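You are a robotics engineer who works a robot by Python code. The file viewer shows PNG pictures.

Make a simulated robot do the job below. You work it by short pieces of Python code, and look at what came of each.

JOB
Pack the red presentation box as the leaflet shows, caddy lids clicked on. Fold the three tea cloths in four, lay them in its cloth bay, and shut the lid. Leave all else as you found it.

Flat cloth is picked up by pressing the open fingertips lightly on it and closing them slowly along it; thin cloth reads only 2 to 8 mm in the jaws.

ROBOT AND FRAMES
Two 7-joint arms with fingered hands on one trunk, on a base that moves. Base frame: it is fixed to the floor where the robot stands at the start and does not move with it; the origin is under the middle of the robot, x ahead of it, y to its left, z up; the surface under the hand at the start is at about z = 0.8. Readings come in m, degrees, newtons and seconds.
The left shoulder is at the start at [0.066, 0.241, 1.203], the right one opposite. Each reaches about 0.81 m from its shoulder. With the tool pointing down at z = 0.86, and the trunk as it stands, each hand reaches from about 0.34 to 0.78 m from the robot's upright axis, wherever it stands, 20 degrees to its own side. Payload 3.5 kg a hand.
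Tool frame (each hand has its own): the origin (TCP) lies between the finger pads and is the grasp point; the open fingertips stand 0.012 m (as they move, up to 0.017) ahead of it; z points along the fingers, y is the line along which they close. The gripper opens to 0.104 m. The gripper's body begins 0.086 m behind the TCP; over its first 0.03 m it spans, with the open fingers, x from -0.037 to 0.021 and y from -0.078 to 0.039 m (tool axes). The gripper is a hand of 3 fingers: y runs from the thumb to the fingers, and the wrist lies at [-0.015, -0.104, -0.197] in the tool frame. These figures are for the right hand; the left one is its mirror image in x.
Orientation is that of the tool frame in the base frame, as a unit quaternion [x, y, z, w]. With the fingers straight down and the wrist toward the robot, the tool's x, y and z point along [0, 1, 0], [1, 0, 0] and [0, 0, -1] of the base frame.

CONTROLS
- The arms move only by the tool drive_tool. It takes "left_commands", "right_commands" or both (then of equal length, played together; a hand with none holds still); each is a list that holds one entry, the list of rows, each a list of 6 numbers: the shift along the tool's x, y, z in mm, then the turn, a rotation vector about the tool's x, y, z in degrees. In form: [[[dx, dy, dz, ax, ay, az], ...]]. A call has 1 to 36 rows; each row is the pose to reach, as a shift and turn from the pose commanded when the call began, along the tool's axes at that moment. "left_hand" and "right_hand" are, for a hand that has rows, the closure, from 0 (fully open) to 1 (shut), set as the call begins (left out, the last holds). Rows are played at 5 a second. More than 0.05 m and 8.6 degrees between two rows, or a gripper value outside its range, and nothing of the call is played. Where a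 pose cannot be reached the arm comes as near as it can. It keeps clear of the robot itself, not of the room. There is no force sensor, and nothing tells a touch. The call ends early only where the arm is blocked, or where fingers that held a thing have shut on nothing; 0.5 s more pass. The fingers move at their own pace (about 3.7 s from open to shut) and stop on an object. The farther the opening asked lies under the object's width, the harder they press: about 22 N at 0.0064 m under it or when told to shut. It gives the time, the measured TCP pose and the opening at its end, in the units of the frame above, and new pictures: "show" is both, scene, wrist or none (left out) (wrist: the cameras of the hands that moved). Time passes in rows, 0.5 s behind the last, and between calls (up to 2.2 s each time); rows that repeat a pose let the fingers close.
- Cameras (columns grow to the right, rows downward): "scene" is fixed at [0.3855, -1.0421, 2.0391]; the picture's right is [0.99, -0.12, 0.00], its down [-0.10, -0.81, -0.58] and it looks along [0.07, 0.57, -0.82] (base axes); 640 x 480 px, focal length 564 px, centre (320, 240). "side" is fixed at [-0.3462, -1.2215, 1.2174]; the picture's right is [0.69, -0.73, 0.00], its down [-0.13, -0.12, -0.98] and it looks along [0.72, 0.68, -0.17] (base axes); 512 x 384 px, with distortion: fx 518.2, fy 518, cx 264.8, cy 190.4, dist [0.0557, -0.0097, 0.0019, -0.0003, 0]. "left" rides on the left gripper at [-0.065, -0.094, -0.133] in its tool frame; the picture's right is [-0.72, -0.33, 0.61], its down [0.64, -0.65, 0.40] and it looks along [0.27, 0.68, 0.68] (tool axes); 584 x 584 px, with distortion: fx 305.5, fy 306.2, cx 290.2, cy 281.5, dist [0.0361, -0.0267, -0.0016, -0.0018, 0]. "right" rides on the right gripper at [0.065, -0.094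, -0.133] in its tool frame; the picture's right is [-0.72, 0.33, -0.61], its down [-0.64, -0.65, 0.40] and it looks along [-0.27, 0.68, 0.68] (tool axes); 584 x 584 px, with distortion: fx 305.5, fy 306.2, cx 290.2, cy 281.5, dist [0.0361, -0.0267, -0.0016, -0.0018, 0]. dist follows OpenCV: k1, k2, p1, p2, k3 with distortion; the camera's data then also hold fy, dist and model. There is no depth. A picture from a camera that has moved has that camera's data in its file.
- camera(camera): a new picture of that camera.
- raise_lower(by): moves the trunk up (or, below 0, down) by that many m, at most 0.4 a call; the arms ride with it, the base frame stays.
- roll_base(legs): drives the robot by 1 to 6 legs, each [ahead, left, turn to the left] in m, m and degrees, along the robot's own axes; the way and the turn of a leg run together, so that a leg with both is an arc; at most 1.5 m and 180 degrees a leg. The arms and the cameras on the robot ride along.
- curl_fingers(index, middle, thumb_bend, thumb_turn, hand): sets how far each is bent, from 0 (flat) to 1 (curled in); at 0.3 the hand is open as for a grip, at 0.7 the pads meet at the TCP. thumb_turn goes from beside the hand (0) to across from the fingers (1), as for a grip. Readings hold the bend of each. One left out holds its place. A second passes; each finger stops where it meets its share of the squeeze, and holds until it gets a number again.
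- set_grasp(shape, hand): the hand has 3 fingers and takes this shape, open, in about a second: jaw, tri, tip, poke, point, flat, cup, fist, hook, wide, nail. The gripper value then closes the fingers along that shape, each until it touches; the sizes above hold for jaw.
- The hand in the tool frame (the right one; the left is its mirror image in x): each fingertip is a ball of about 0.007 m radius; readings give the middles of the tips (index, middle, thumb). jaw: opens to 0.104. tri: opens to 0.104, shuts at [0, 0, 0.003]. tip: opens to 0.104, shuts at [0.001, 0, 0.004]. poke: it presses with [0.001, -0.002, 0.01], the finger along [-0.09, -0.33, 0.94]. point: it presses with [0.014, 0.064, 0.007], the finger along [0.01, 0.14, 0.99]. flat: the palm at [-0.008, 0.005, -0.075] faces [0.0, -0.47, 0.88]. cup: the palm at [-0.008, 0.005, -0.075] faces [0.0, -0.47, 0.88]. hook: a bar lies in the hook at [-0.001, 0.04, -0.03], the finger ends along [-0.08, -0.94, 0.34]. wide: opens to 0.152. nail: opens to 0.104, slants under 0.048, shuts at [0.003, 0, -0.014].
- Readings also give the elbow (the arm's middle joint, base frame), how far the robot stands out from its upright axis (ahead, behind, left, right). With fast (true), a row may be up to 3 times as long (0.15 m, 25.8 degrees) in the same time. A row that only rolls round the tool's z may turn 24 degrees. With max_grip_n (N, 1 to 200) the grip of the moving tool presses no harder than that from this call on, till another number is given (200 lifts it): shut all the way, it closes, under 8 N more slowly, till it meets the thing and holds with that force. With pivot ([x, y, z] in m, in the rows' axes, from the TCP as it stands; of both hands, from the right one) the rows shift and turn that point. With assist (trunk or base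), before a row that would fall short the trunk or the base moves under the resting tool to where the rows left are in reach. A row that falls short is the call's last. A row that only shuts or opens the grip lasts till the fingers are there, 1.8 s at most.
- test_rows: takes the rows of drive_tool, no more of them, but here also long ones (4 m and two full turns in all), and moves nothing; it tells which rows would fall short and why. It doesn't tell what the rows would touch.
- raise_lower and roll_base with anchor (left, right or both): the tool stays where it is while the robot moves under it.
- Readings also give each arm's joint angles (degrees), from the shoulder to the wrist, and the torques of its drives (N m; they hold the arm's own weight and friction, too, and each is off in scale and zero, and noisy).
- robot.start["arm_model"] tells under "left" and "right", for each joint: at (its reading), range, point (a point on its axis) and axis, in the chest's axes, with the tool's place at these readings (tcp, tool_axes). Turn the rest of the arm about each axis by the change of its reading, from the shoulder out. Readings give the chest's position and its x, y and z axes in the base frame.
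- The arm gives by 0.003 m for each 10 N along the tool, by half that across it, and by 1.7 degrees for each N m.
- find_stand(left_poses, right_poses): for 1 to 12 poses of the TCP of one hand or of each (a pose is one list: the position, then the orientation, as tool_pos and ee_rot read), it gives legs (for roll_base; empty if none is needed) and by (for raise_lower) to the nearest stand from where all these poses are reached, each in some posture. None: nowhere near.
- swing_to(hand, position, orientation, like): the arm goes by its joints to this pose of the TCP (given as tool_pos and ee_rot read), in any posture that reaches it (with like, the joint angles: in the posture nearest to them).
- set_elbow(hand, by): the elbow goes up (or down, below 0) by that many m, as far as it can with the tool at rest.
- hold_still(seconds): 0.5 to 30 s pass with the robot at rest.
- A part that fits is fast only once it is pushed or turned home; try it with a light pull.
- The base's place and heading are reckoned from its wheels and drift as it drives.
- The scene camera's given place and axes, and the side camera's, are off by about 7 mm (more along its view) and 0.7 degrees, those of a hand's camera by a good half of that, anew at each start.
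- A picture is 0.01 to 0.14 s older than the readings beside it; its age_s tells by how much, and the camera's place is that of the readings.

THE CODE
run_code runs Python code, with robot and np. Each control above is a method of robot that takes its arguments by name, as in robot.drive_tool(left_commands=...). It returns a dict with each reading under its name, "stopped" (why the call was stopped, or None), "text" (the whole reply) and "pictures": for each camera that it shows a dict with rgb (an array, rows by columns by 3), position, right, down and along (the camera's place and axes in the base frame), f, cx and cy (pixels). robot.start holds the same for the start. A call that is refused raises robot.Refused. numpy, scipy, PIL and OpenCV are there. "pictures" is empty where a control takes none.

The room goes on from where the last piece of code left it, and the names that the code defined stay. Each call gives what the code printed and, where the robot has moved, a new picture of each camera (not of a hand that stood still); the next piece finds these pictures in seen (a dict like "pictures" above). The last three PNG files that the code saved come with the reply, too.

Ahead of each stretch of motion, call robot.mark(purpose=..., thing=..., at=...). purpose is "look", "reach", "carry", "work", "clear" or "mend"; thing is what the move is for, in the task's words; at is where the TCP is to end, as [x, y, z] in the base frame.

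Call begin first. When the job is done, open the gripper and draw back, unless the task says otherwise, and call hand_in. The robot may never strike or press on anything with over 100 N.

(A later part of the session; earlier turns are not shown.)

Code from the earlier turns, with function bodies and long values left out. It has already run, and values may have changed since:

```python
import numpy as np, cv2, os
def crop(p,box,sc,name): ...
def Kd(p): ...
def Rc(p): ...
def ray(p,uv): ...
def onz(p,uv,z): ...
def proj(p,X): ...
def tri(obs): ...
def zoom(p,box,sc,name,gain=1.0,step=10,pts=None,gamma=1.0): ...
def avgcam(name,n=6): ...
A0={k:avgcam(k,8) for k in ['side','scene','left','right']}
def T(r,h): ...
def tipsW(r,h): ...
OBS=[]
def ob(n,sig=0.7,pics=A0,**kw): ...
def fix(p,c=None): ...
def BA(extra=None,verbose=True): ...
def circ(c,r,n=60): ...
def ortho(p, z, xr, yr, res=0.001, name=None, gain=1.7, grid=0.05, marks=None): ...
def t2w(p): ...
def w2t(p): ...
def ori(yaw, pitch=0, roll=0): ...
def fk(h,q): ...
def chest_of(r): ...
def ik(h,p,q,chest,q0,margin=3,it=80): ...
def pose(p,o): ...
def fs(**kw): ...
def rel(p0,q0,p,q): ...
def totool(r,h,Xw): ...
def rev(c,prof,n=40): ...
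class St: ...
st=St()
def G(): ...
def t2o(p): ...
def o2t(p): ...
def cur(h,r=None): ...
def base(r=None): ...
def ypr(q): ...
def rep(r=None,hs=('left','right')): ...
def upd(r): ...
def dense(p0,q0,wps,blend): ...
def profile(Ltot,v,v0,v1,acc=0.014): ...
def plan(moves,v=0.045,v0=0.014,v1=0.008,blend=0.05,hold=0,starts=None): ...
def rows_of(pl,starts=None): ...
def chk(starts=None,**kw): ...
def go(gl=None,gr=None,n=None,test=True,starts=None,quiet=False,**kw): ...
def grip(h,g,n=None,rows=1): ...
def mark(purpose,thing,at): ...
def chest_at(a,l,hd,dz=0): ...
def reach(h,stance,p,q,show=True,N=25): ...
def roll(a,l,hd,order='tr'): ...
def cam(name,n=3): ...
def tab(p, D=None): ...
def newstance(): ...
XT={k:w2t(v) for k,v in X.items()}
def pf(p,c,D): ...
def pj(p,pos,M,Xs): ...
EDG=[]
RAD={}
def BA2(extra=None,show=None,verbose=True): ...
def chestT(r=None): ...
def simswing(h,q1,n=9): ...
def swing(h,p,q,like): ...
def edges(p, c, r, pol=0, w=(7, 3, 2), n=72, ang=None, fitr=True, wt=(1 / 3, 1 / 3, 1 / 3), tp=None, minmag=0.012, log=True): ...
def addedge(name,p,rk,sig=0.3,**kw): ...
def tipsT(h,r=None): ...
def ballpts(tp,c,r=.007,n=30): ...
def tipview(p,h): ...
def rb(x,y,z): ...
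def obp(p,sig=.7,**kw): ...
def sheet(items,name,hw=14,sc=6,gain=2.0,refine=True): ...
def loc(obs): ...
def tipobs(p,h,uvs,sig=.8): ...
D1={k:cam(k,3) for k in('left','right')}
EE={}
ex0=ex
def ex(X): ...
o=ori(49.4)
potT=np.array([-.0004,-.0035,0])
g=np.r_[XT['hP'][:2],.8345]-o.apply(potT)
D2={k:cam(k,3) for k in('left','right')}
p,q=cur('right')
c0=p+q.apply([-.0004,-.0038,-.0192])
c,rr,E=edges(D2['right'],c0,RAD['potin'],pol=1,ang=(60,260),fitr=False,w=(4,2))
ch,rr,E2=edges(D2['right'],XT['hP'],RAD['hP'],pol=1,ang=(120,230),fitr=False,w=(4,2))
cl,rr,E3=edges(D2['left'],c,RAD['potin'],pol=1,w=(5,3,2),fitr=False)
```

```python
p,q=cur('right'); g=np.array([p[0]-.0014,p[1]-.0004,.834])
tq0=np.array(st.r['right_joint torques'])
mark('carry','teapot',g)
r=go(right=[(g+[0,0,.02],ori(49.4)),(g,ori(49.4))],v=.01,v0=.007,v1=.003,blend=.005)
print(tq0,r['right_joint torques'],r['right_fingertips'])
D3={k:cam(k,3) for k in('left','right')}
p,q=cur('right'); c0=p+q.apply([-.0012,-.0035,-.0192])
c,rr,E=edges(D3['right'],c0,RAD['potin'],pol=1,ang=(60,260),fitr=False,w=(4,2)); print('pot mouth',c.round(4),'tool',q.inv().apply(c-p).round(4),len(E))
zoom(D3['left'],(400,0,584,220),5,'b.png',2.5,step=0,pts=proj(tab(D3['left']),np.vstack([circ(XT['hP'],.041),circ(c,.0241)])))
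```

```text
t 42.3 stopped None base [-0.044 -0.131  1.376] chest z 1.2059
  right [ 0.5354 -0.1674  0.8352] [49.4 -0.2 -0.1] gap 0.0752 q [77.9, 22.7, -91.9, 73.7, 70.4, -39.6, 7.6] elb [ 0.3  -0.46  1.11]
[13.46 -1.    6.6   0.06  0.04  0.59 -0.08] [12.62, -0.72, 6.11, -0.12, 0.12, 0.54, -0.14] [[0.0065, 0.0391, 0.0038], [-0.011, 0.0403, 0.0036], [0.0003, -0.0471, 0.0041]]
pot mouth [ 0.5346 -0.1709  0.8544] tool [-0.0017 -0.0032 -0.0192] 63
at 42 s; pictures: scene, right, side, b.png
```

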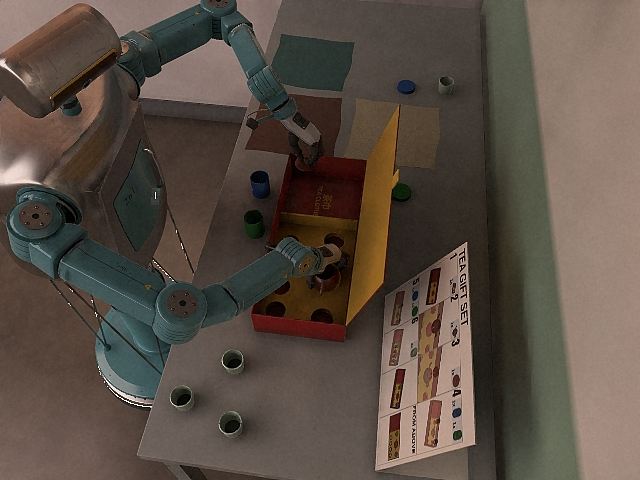

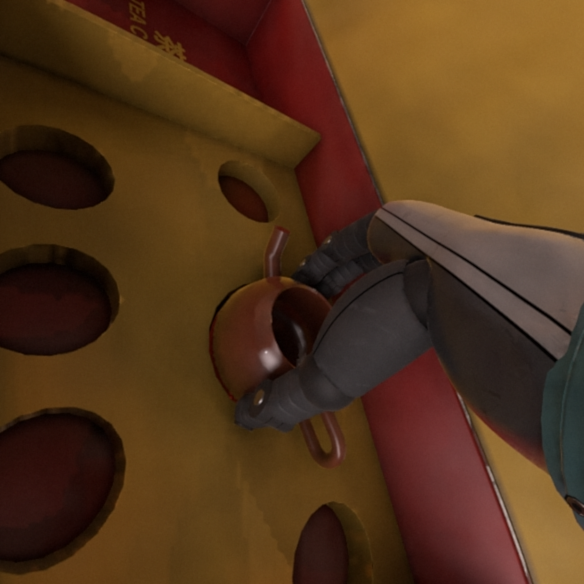

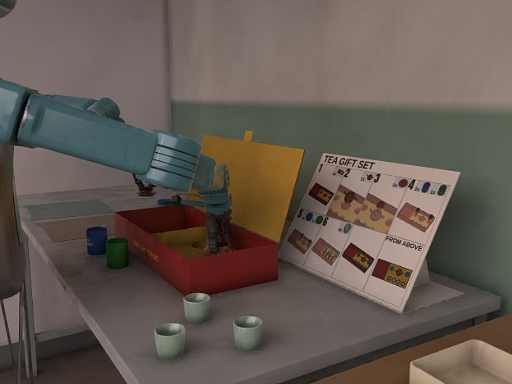

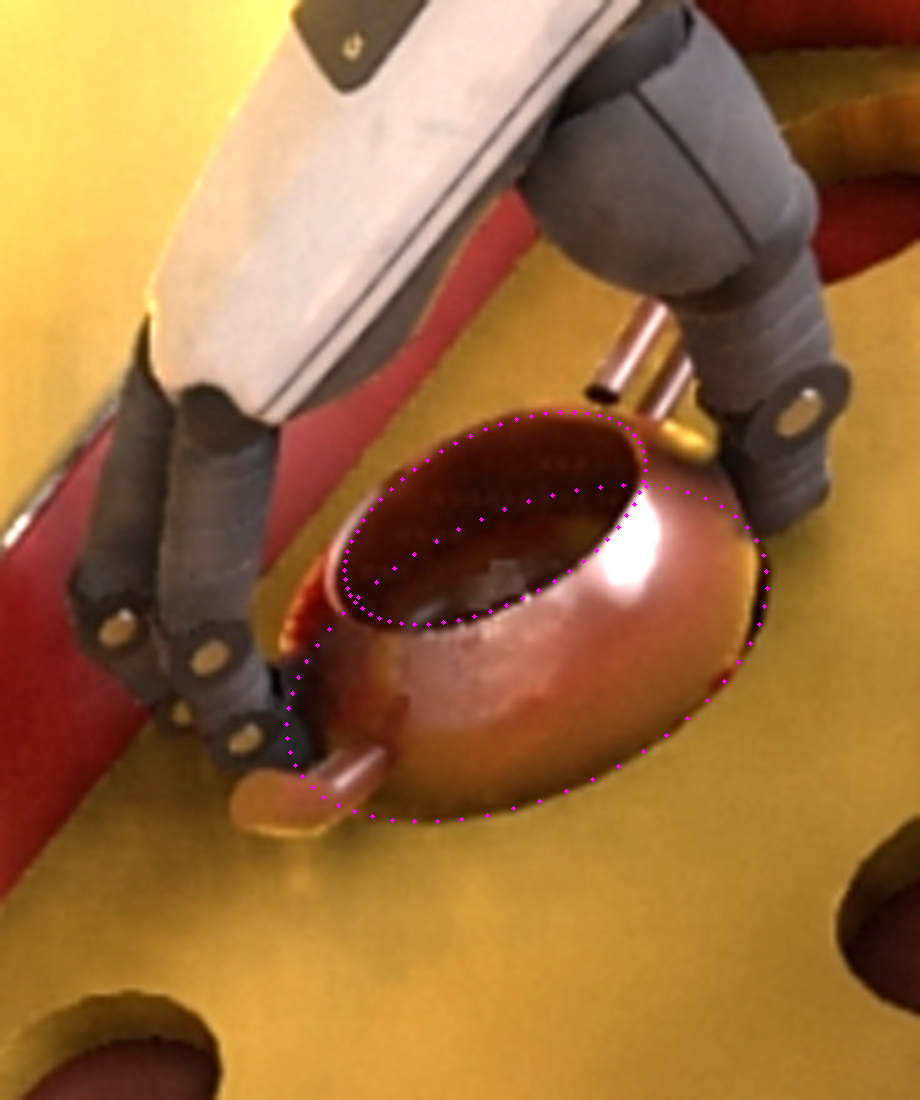

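```python
p,q=cur('right')
mark('clear','teapot',(.43,-.38,.97))
grip('right',.13)
mark('carry','teapot lid',(.535,-.17,.875))
ol=ori(-25); lidT=np.array([.0027,-.001,.016]); gl_=np.r_[.535,-.1703,.90]-ol.apply([.0027,-.001,0])
pl_,ql_=cur('left')
r=go(right=[(p+[0,0,.10],q),((.43,-.38,.975),ori(45))],left=[(pl_+[.01,-.03,0],ql_),(gl_+[-.015,.04,.06],ol),(gl_,ol)],blend=.04,v=.04)
D4={k:cam(k,3) for k in('left','right')}
print(r['left_fingertips'])
c,rr,E=edges(D4['left'],(.535,-.1703,.854),RAD['potin'],pol=1,fitr=False,w=(5,3,2),ang=(-200,-40)); print('pot L',c.round(4),len(E))
c2,rr,E2=edges(D4['right'],(.535,-.1703,.854),RAD['potin'],pol=1,fitr=False,w=(4,3,2)); print('pot R',c2.round(4),len(E2))
p,q=cur('left'); cl,rr,E3=edges(D4['left'],p+q.apply(lidT),RAD['plid'],pol=0,w=(3,2),fitr=False,ang=(-190,-20)); print('lid',cl.round(4),q.inv().apply(cl-p).round(4),len(E3))
zoom(D4['left'],(250,260,450,460),5,'a.png',2.5,step=0,pts=np.vstack([E,E3]))
zoom(D4['right'],(130,100,330,300),5,'b.png',2.5,step=0,pts=np.vstack([E2,proj(tab(D4['right']),circ(cl,.0288))]))
```

```text
t 43.5 stopped None base [-0.044 -0.131  1.376] chest z 1.2059
  right [ 0.5353 -0.1677  0.8344] [49.4 -0.3 -0. ] gap 0.0905 q [77.9, 22.7, -91.9, 73.6, 70.4, -39.6, 7.5] elb [ 0.3  -0.46  1.11]
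  tips [[0.0066, 0.0523, 0.0044], [-0.0104, 0.0517, 0.0041], [-0.0002, -0.0553, 0.0029]] [0.35, 0.36, 0.35, 0.98]
t 46.1 stopped None base [-0.044 -0.131  1.376] chest z 1.2057
  left [ 0.534  -0.1731  0.8998] [-24.8   0.    0.1] gap 0.0067 q [86.2, 7.7, -94.3, 74.7, 51.6, -56.1, 53.1] elb [0.31 0.13 1.14]
  right [ 0.4294 -0.3802  0.9748] [45.3  0.3 -0.3] gap 0.0901 q [88.4, 71.4, -85.8, 117.0, 83.9, -50.2, 2.0] elb [ 0.15 -0.65  1.19]
[[-0.0061, 0.0088, 0.0042], [0.0113, 0.0091, 0.0038], [0.0006, -0.0131, 0.0033]]
pot L [ 0.5342 -0.1709  0.854 ] 51
pot R [ 0.5348 -0.171   0.854 ] 45
lid [ 0.5334 -0.1706  0.8838] [ 0.0019 -0.0016  0.016 ] 56
at 46 s; pictures: scene, right, left, side, a.png, b.png
```

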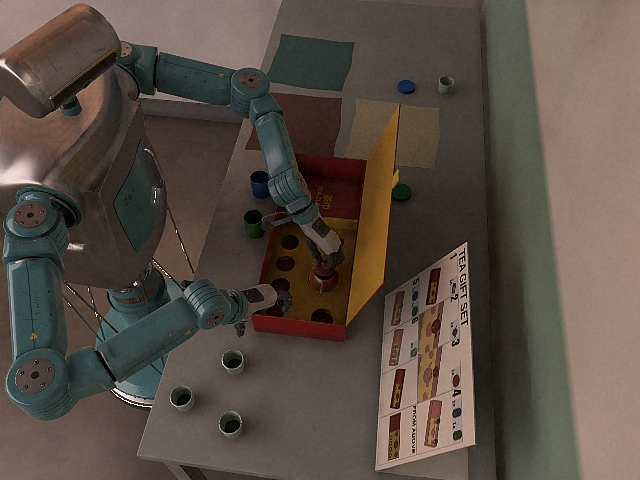

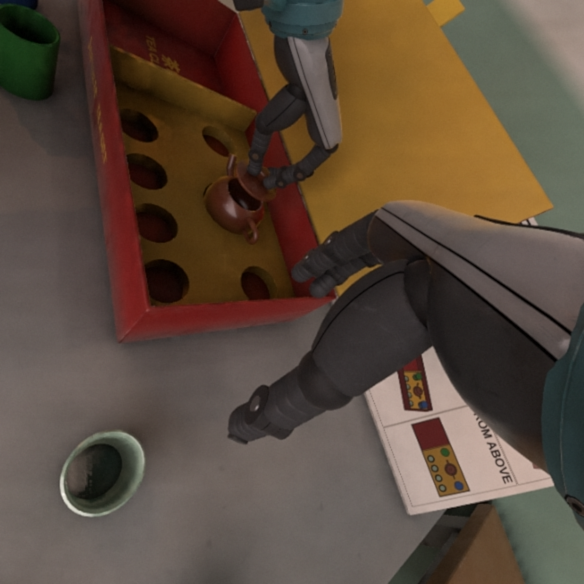

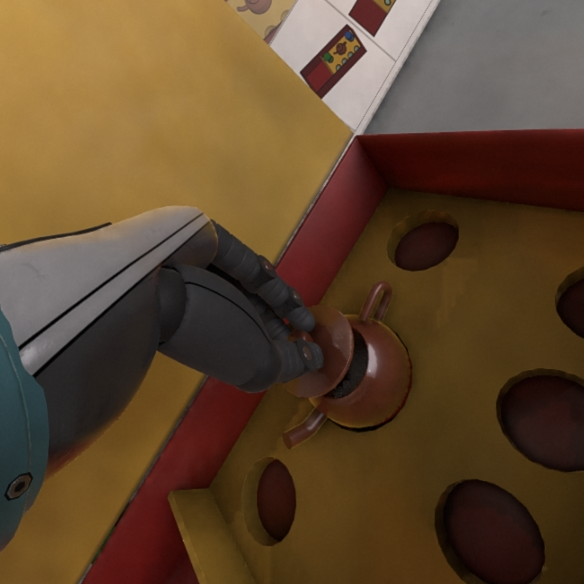

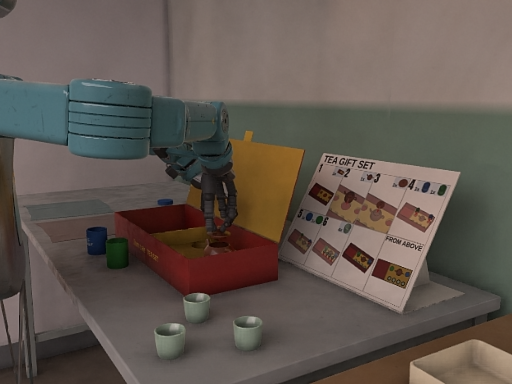

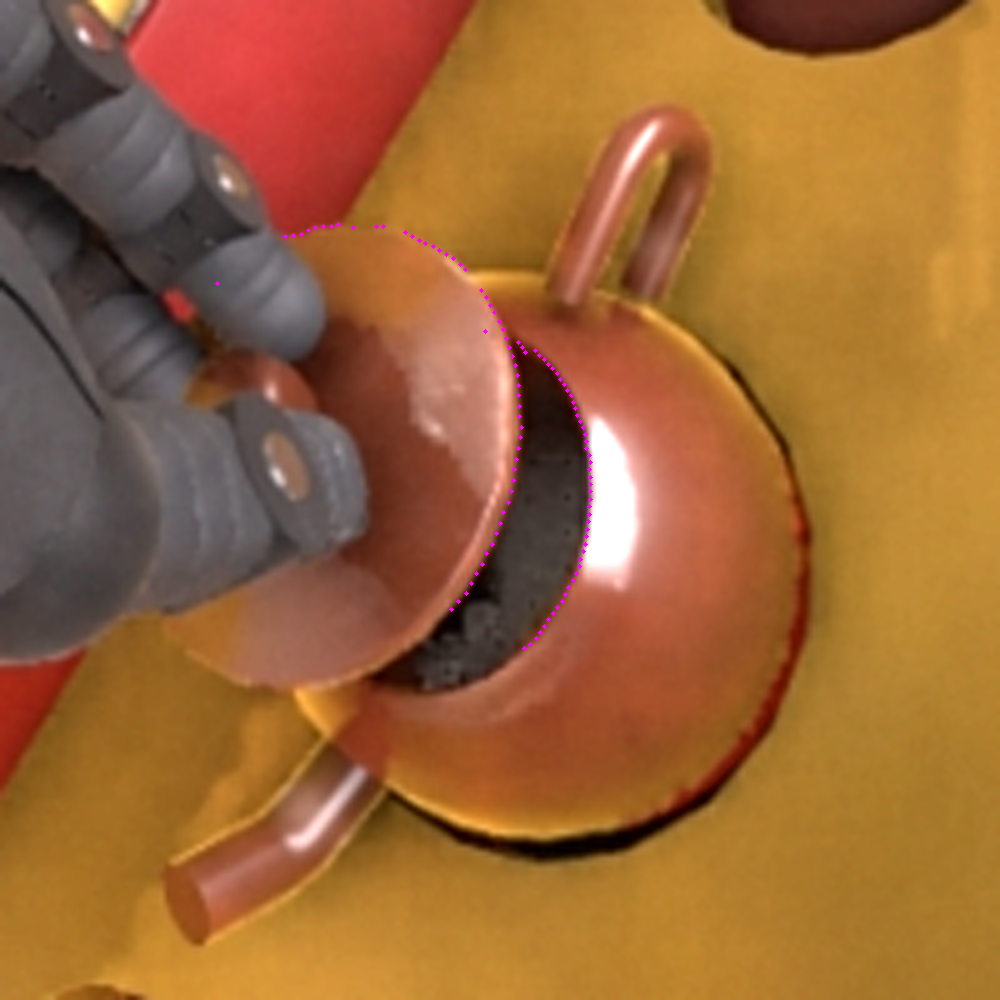

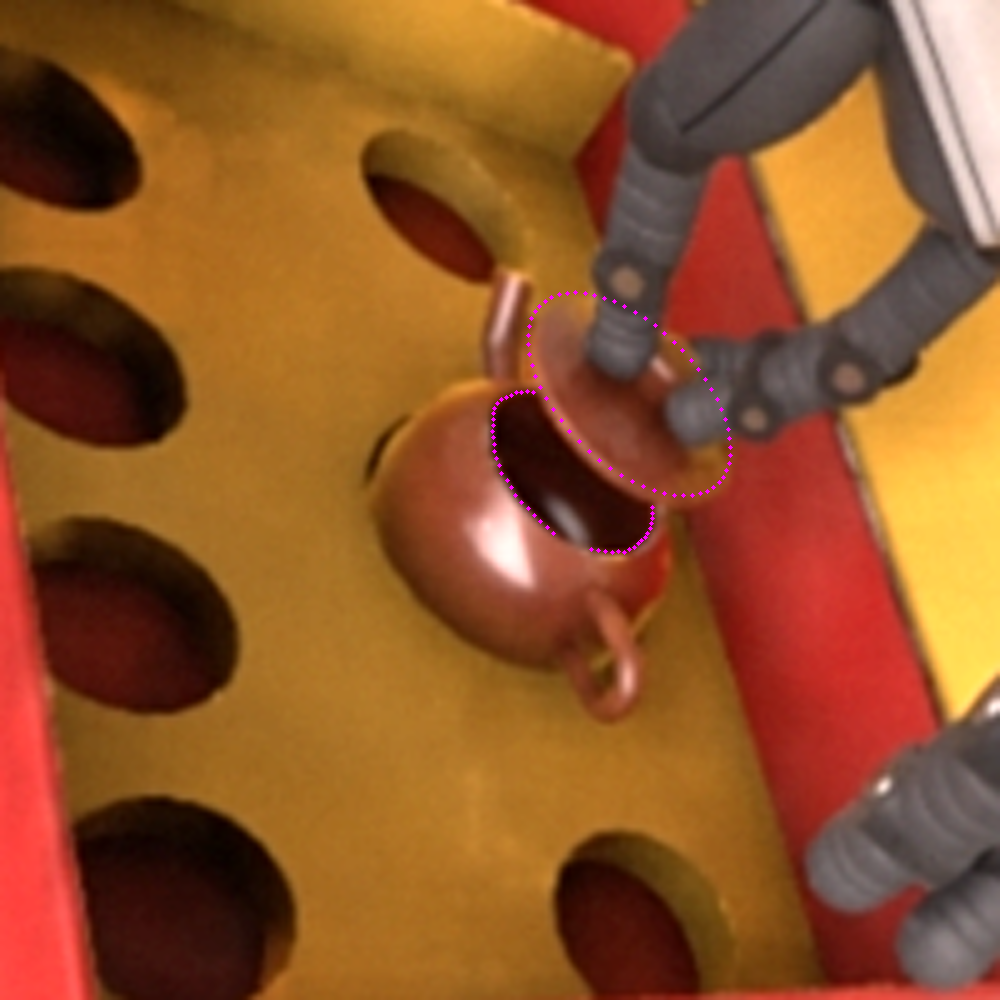

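```python
p,q=cur('left'); g=np.array([p[0]+.0007,p[1]-.0002,.8712])
mark('carry','teapot lid',g)
tq0=st.r['left_joint torques']
r=go(left=[(g+[0,0,.02],ol),(g,ol)],v=.009,v0=.007,v1=.003,blend=.005)
print(tq0,r['left_joint torques'])
D5={k:cam(k,3) for k in('left','right')}
zoom(D5['left'],(250,260,450,460),5,'a.png',2.5,step=0,pts=E3)
zoom(D5['right'],(190,140,300,250),9,'b.png',2.5,step=0,pts=proj(tab(D5['right']),circ((.5345,-.171,.8555),.0288)))
```

```text
t 47.4 stopped None base [-0.044 -0.131  1.376] chest z 1.2057
  left [ 0.5354 -0.174   0.8722] [-25.3   0.    0.1] gap 0.0067 q [83.2, 6.7, -95.1, 71.6, 49.5, -53.1, 52.3] elb [0.31 0.12 1.13]
[17.67, -0.96, 5.79, 0.54, -0.6, 0.39, -0.02] [16.29, -2.14, 5.22, 0.02, -0.46, 0.34, -0.01]
at 47 s; pictures: scene, left, side, a.png, b.png
```

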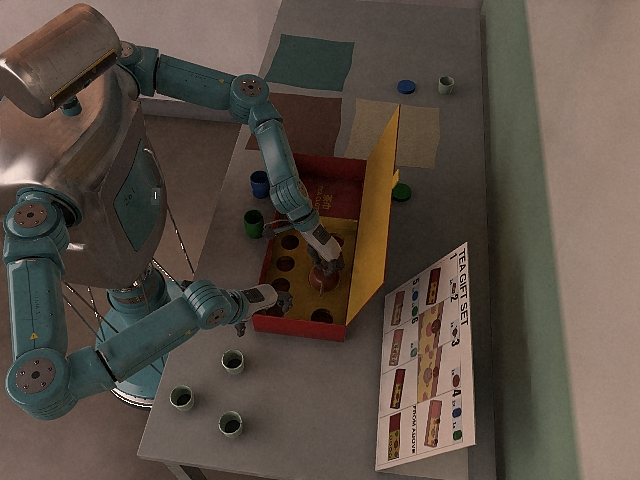

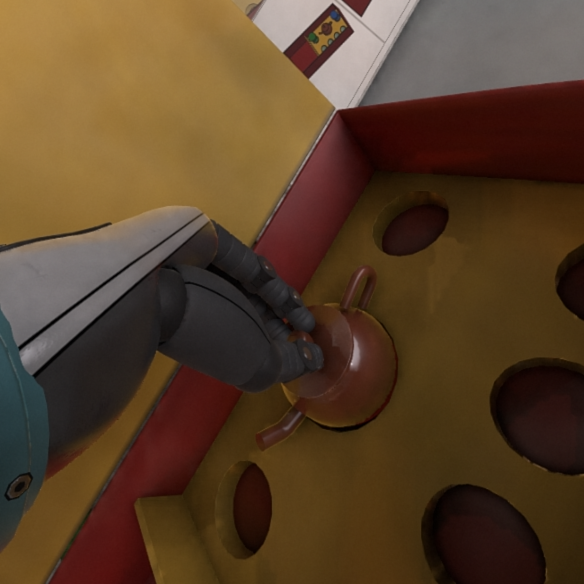

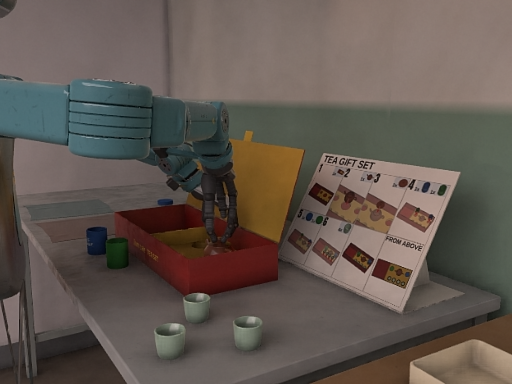

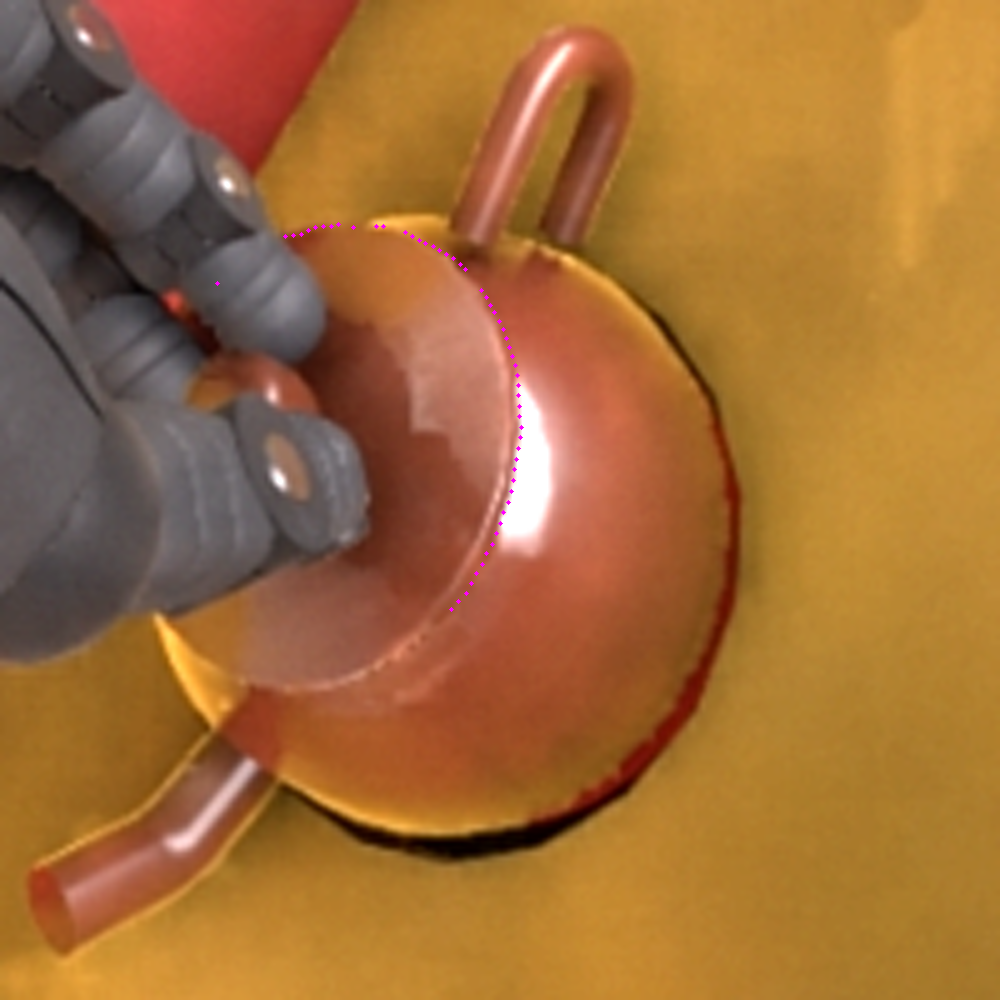

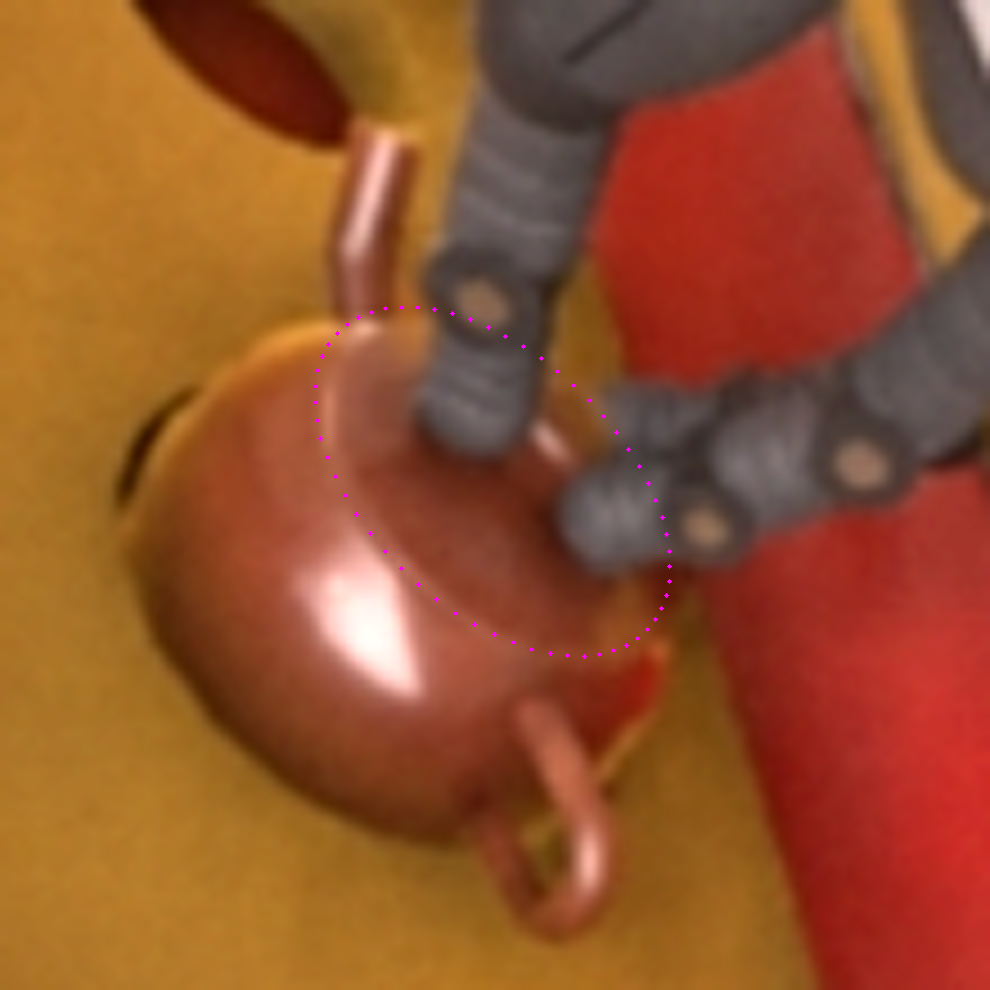

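```python
p,q=cur('left'); mark('clear','teapot lid',p+[0,0,.05]); grip('left',.72)
o=ori(-62); k=XT['gcad']
mark('reach','green caddy',(k[0],k[1],.852))
r=go(left=[(p+[-.005,0,.075],q),((k[0]+.02,k[1]-.01,.945),o),((k[0],k[1],.905),o)],gl=.28,blend=.035,v=.04)
E1={k_:cam(k_,3) for k_ in('left','right')}
RAD['cad']=.025
c,rr,E=edges(E1['left'],k,.025,pol=0,w=(5,3,2)); print(c.round(4),rr,len(E))
zoom(E1['left'],(250,260,450,460),5,'a.png',3,step=10,pts=np.vstack([E,proj(tab(E1['left']),circ((k[0],k[1],.8),.025))]))
zoom(E1['right'],(190,140,300,250),9,'b.png',2.5,step=0)
```

```text
t 48.7 stopped None base [-0.044 -0.131  1.376] chest z 1.2057
  left [ 0.5354 -0.1735  0.8715] [-25.3   0.    0.1] gap 0.0271 q [83.1, 6.7, -95.1, 71.6, 49.5, -53.1, 52.3] elb [0.31 0.12 1.13]
  tips [[-0.006, 0.0204, 0.0038], [0.0102, 0.0221, 0.0029], [0.0, -0.0226, 0.0027]] [0.59, 0.59, 0.6, 1.0]
t 51.6 stopped None base [-0.044 -0.131  1.376] chest z 1.2066
  left [ 0.3254 -0.0366  0.9055] [-61.8   0.2  -0. ] gap 0.0777 q [85.5, 51.1, -99.7, 130.5, 56.5, -46.0, 25.8] elb [0.22 0.33 1.16]
[ 0.3256 -0.0342  0.8642] 0.022706375234986052 59
at 52 s; pictures: scene, left, side, a.png, b.png
```

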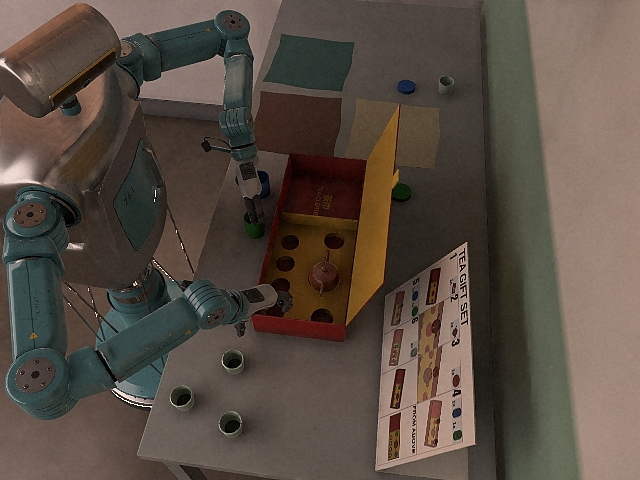

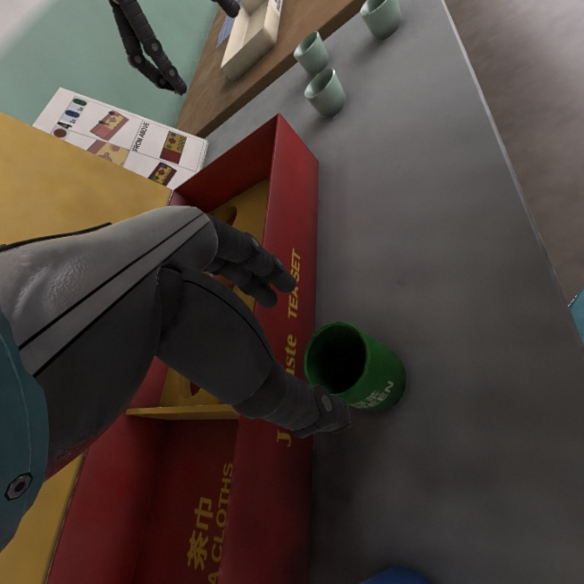

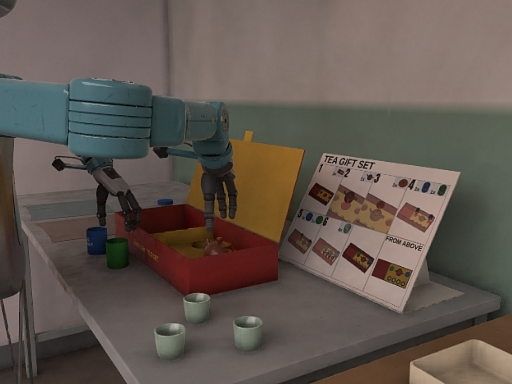

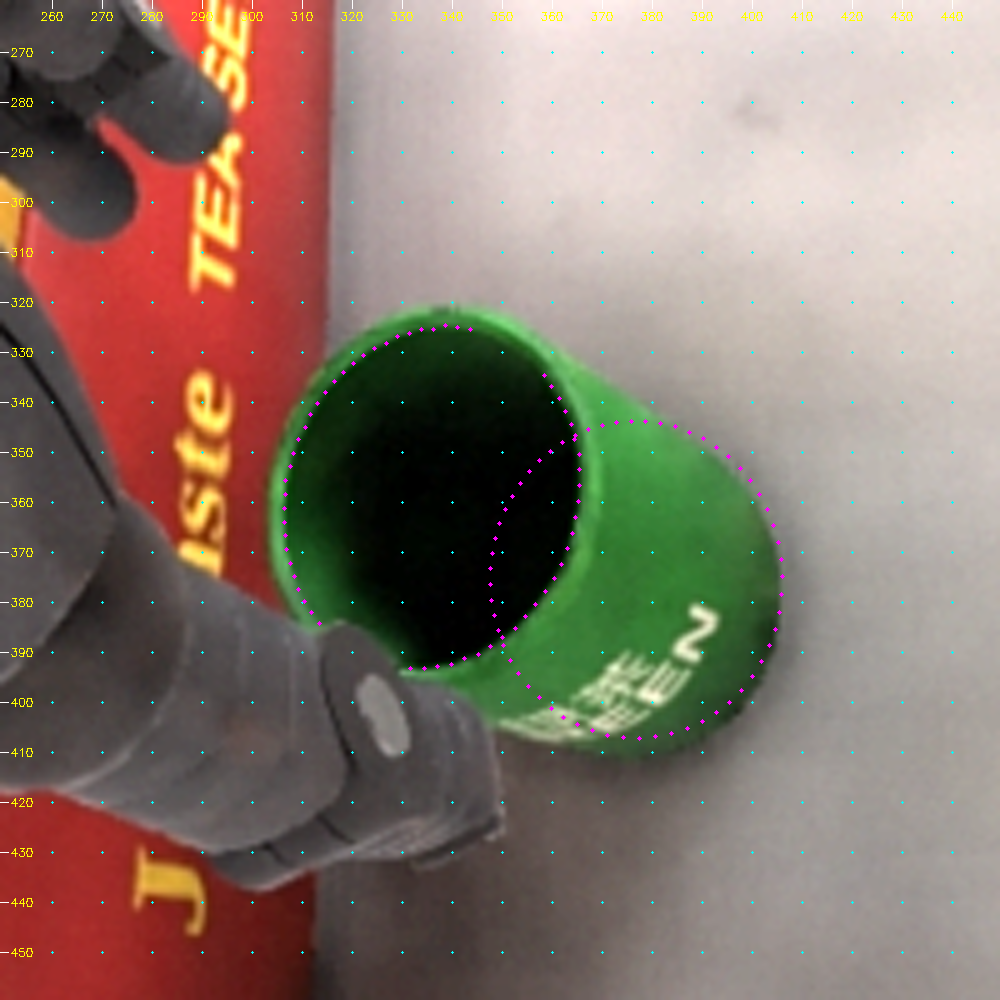

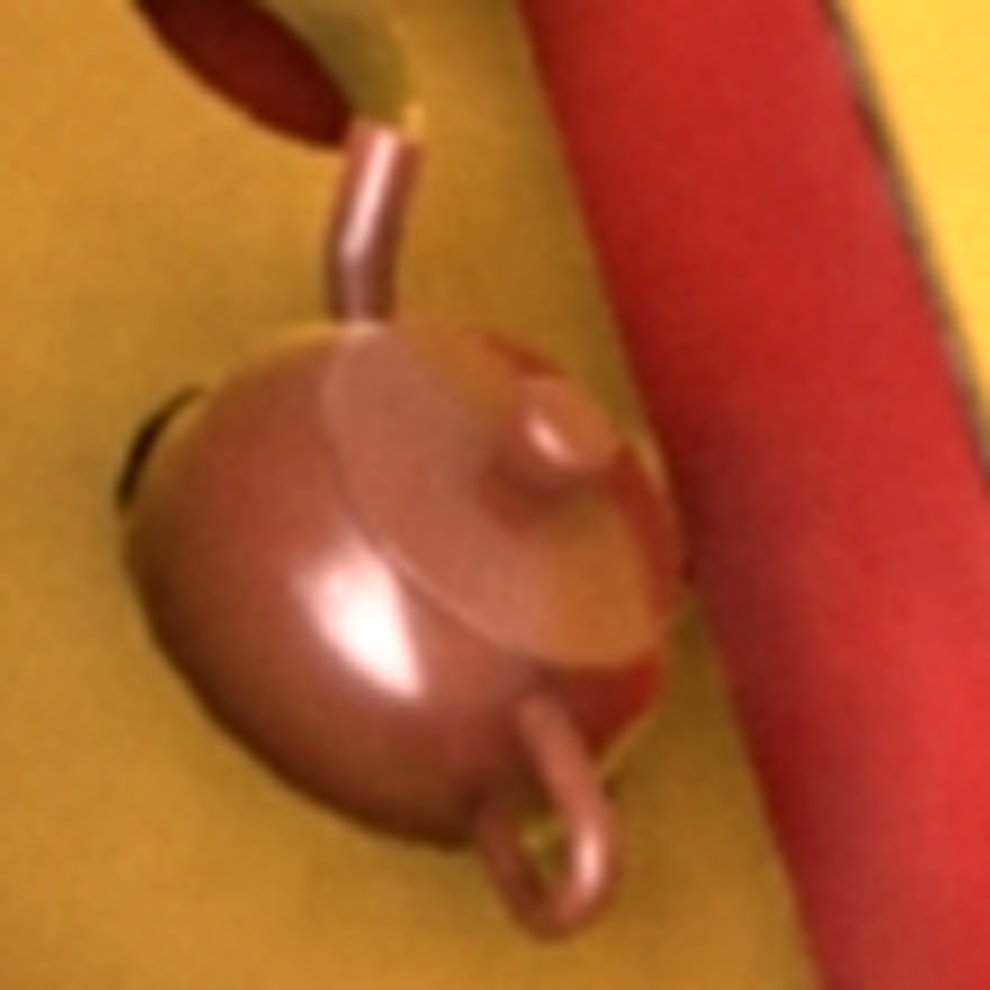

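```python
XT['gcad']=c.copy(); o=ori(-62); g=np.r_[c[:2],.854]-o.apply([.0015,-.002,0])
mark('reach','green caddy',g)
go(left=[(g+[0,0,.03],o),(g,o)],v=.025,v1=.006,blend=.015)
r=grip('left',.7,n=12)
E2=cam('left',3); p,q=cur('left')
c2,rr,E=edges(E2,c,.0227,pol=1,w=(4,2),fitr=False); cadT=q.inv().apply(c2-p); print(c2.round(4),cadT.round(4),len(E))
zoom(E2,(230,240,430,440),5,'a.png',3,step=10,pts=E)
```

```text
t 52.8 stopped None base [-0.044 -0.131  1.376] chest z 1.2061
  left [ 0.3244 -0.0366  0.8542] [-62.4  -0.1  -0.5] gap 0.0777 q [79.7, 49.2, -103.1, 125.4, 49.4, -41.0, 25.7] elb [0.22 0.32 1.13]
t 54.3 stopped None base [-0.044 -0.131  1.376] chest z 1.2061
  left [ 0.3245 -0.0365  0.8543] [-62.4  -0.   -0.3] gap 0.042 q [79.6, 49.3, -103.1, 125.4, 49.4, -41.0, 25.7] elb [0.22 0.32 1.13]
  tips [[-0.0053, 0.0264, 0.0038], [0.0111, 0.0262, 0.0037], [-0.0007, -0.0335, 0.0039]] [0.55, 0.55, 0.53, 1.0]
[ 0.3247 -0.0334  0.8642] [ 0.0015 -0.0026 -0.0099] 31
at 54 s; pictures: scene, left, side, a.png
```

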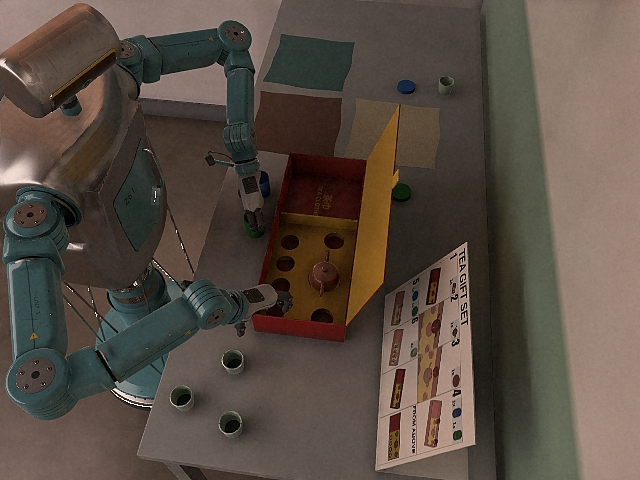

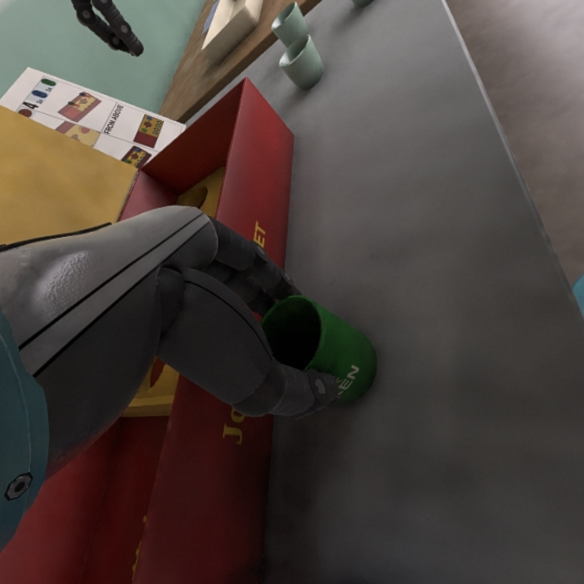

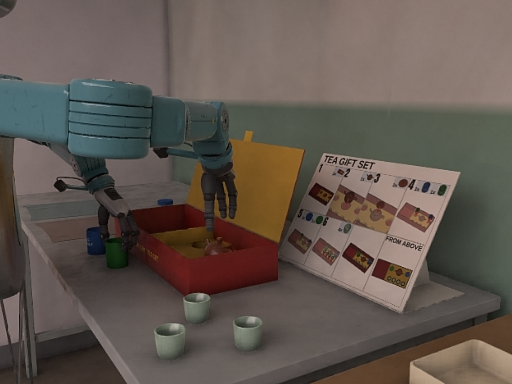

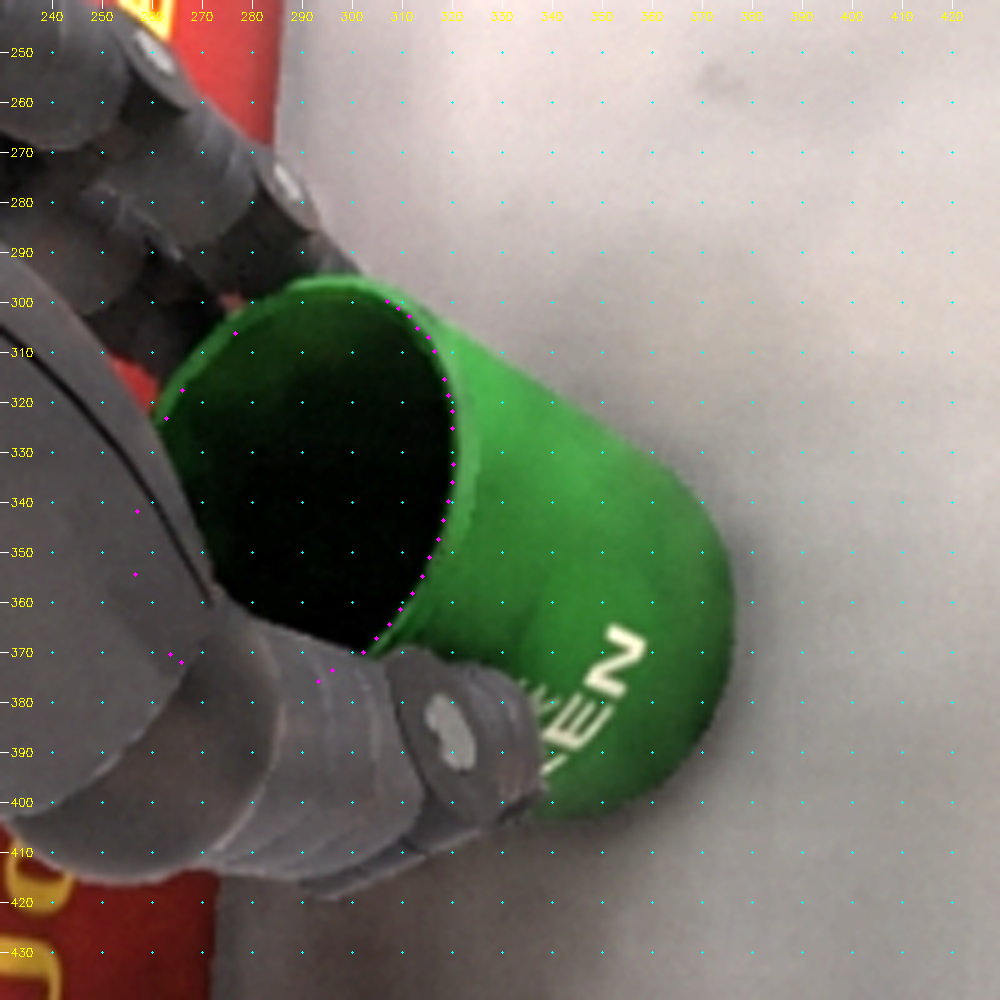

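```python
cb,rr,Eb=edges(E2,(c2[0],c2[1],.8),.025,pol=1,wt=(1,-1,1),w=(3,2),fitr=False,ang=(100,260)); print('bottom',cb.round(4),len(Eb))
p,q=cur('left'); o=ori(-45); g=np.r_[XT['hG'][:2],.8583]-o.apply([.0015,-.0028,0])
mark('carry','green caddy',g)
r=go(left=[(p+[0,0,.11],q),((g[0]-.005,g[1],.965),o),(g+[0,0,.028],o)],blend=.03,v=.04,v0=.01)
E3_={k_:cam(k_,3) for k_ in('left','right')}
p,q=cur('left'); top=p+q.apply(cadT); bot=p+q.apply(cadT+[0,0,.0642])
ct,rr,E=edges(E3_['left'],top,.0227,pol=1,w=(3,2),fitr=False,ang=(110,260)); print('top',ct.round(4),top.round(4),len(E))
cb,rr,Eb=edges(E3_['left'],bot,.025,pol=0,w=(3,2),fitr=False,ang=(110,250)); print('bottom',cb.round(4),bot.round(4),len(Eb), 'hole',XT['hG'].round(4))
for n in('h1','h2','h3'): print(n,(edges(E3_['left'],XT[n],RAD['hc'],pol=1,w=(4,2),fitr=False)[0]-XT[n]).round(4))
zoom(E3_['left'],(240,260,420,440),5,'a.png',3,step=0,pts=np.vstack([E,Eb,proj(tab(E3_['left']),circ(XT['hG'],.027))]))
zoom(E3_['right'],(180,90,290,200),8,'b.png',2.5,step=0,pts=proj(tab(E3_['right']),np.vstack([circ(XT['hG'],.027),circ(cb,.025)])))
```

```text
bottom [ 0.3248 -0.0328  0.8   ] 56
t 57.3 stopped None base [-0.044 -0.131  1.376] chest z 1.2059
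  left [ 0.5461 -0.0546  0.8853] [-44.9   0.1   0.2] gap 0.0409 q [86.1, 26.5, -95.4, 77.4, 76.5, -41.1, 9.1] elb [0.29 0.22 1.15]
top [ 0.5448 -0.0513  0.8952] [ 0.5453 -0.0517  0.8952] 51
bottom [ 0.5446 -0.0507  0.831 ] [ 0.5455 -0.0516  0.831 ] 66 hole [ 0.5448 -0.0519  0.8209]
h1 [-0.0001  0.0007  0.    ]
h2 [0.0001 0.001  0.    ]
h3 [0.     0.0007 0.    ]
at 57 s; pictures: scene, left, side, a.png, b.png
```

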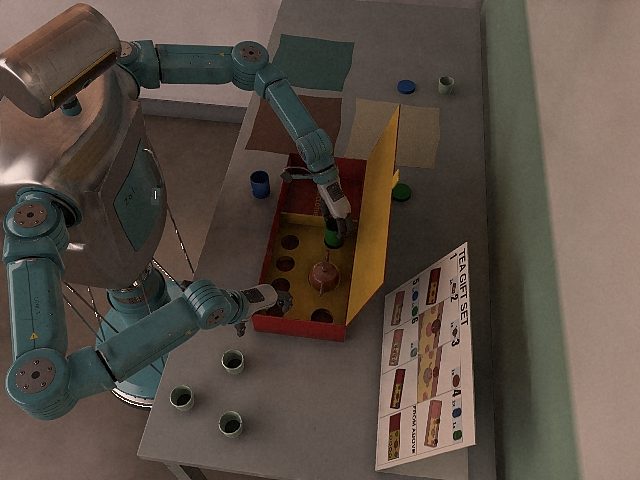

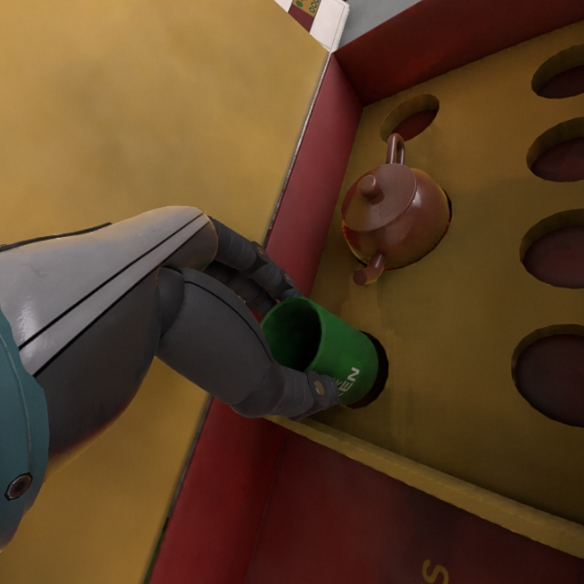

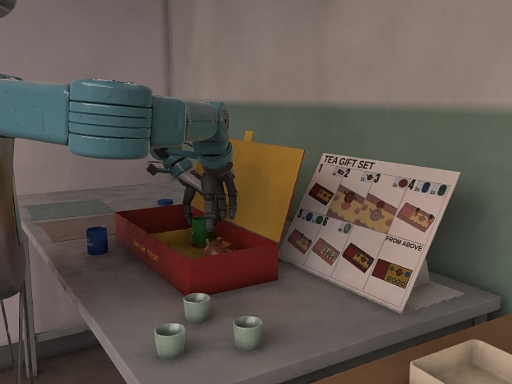

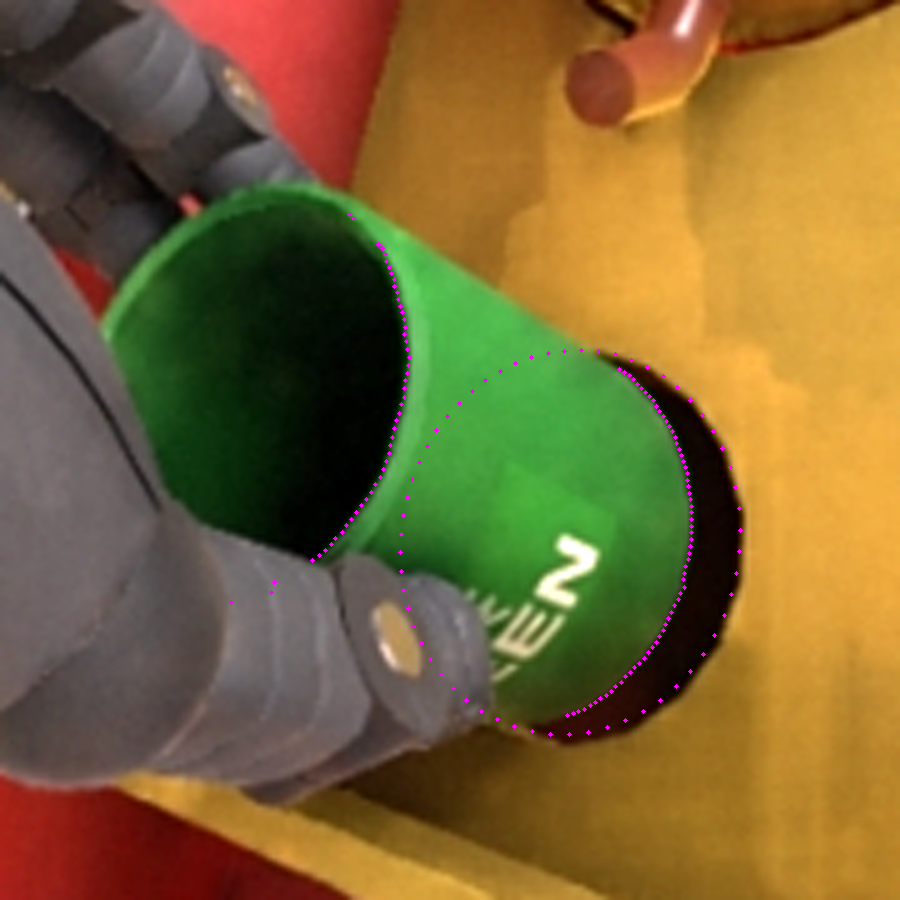

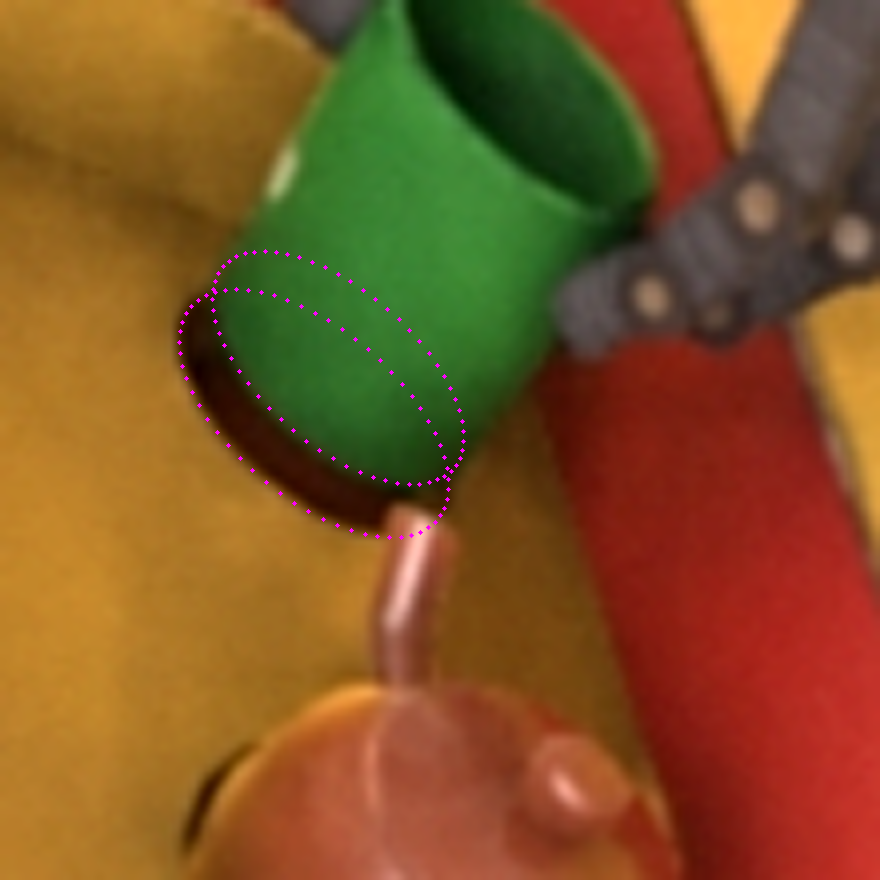

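```python
p,q=cur('left'); g=np.array([p[0],p[1]-.0002,.8578])
mark('carry','green caddy',g)
r=go(left=[(g+[0,0,.02],o),(g,o)],v=.009,v0=.006,v1=.003,blend=.005)
p,q=cur('left')
if p[2]<.861:
    mark('clear','green caddy',p+[0,0,.08]); grip('left',.46)
for SG in [(-.005,.08,-45),(-.005,.12,-45),(-.005,.1,-50)]:
    x=reach('left',SG,(.7096,.1548,.813),ori(-88)); print('   pts',ik('left',np.array((.7096,.1548,.813)),ori(-88),chest_at(*SG),x)[2][3:].round(3).tolist())
    reach('left',SG,(.545,-.052,.87),ori(-45))
```

```text
t 58.8 stopped None base [-0.044 -0.131  1.376] chest z 1.2066
  left [ 0.5458 -0.0543  0.8585] [-44.9  -0.3  -0.2] gap 0.0409 q [83.9, 25.2, -97.1, 74.2, 77.0, -38.0, 7.4] elb [0.29 0.22 1.13]
t 60.2 stopped None base [-0.044 -0.131  1.376] chest z 1.2065
  left [ 0.5461 -0.0545  0.8587] [-44.9  -0.3  -0.2] gap 0.0567 q [83.9, 25.1, -97.0, 74.1, 77.0, -38.0, 7.4] elb [0.29 0.22 1.14]
  tips [[-0.0057, 0.0347, 0.0039], [0.0111, 0.0346, 0.0043], [0.0003, -0.0363, 0.0038]] [0.48, 0.48, 0.48, 1.0]
left (0.7096, 0.1548, 0.813) [-88.   0.   0.] margin 49 [ 33.  63. -27.  51. 107. -66. -80.] elbow [0.46 0.33 1.08] n 23
   pts [[0.46, 0.329, 1.083], [0.549, 0.324, 1.053], [0.721, 0.26, 1.01], [0.722, 0.227, 0.966]]
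left (0.545, -0.052, 0.87) [-45.   0.   0.] margin 58 [ 71.  67. -87. 118.  36. -57.  67.] elbow [0.49 0.3  1.14] n 22
left (0.7096, 0.1548, 0.813) [-88.   0.   0.] margin 55 [ 43.  64. -43.  53. -67.  60. 104.] elbow [0.47 0.35 1.09] n 24
   pts [[0.471, 0.354, 1.093], [0.558, 0.342, 1.062], [0.721, 0.26, 1.01], [0.722, 0.227, 0.966]]
left (0.545, -0.052, 0.87) [-45.   0.   0.] margin 56 [ 77.  60. -91. 113.  37. -59.  69.] elbow [0.5  0.3  1.14] n 22
left (0.7096, 0.1548, 0.813) [-88.   0.   0.] margin 52 [ 19.  68. -16.  56. 111. -63. -78.] elbow [0.47 0.34 1.09] n 22
   pts [[0.466, 0.343, 1.09], [0.554, 0.334, 1.059], [0.721, 0.26, 1.01], [0.722, 0.227, 0.966]]
left (0.545, -0.052, 0.87) [-45.   0.   0.] margin 58 [ 71.  72. -88. 120.  35. -57.  71.] elbow [0.5  0.3  1.15] n 22
at 60 s; pictures: scene, left, side
```

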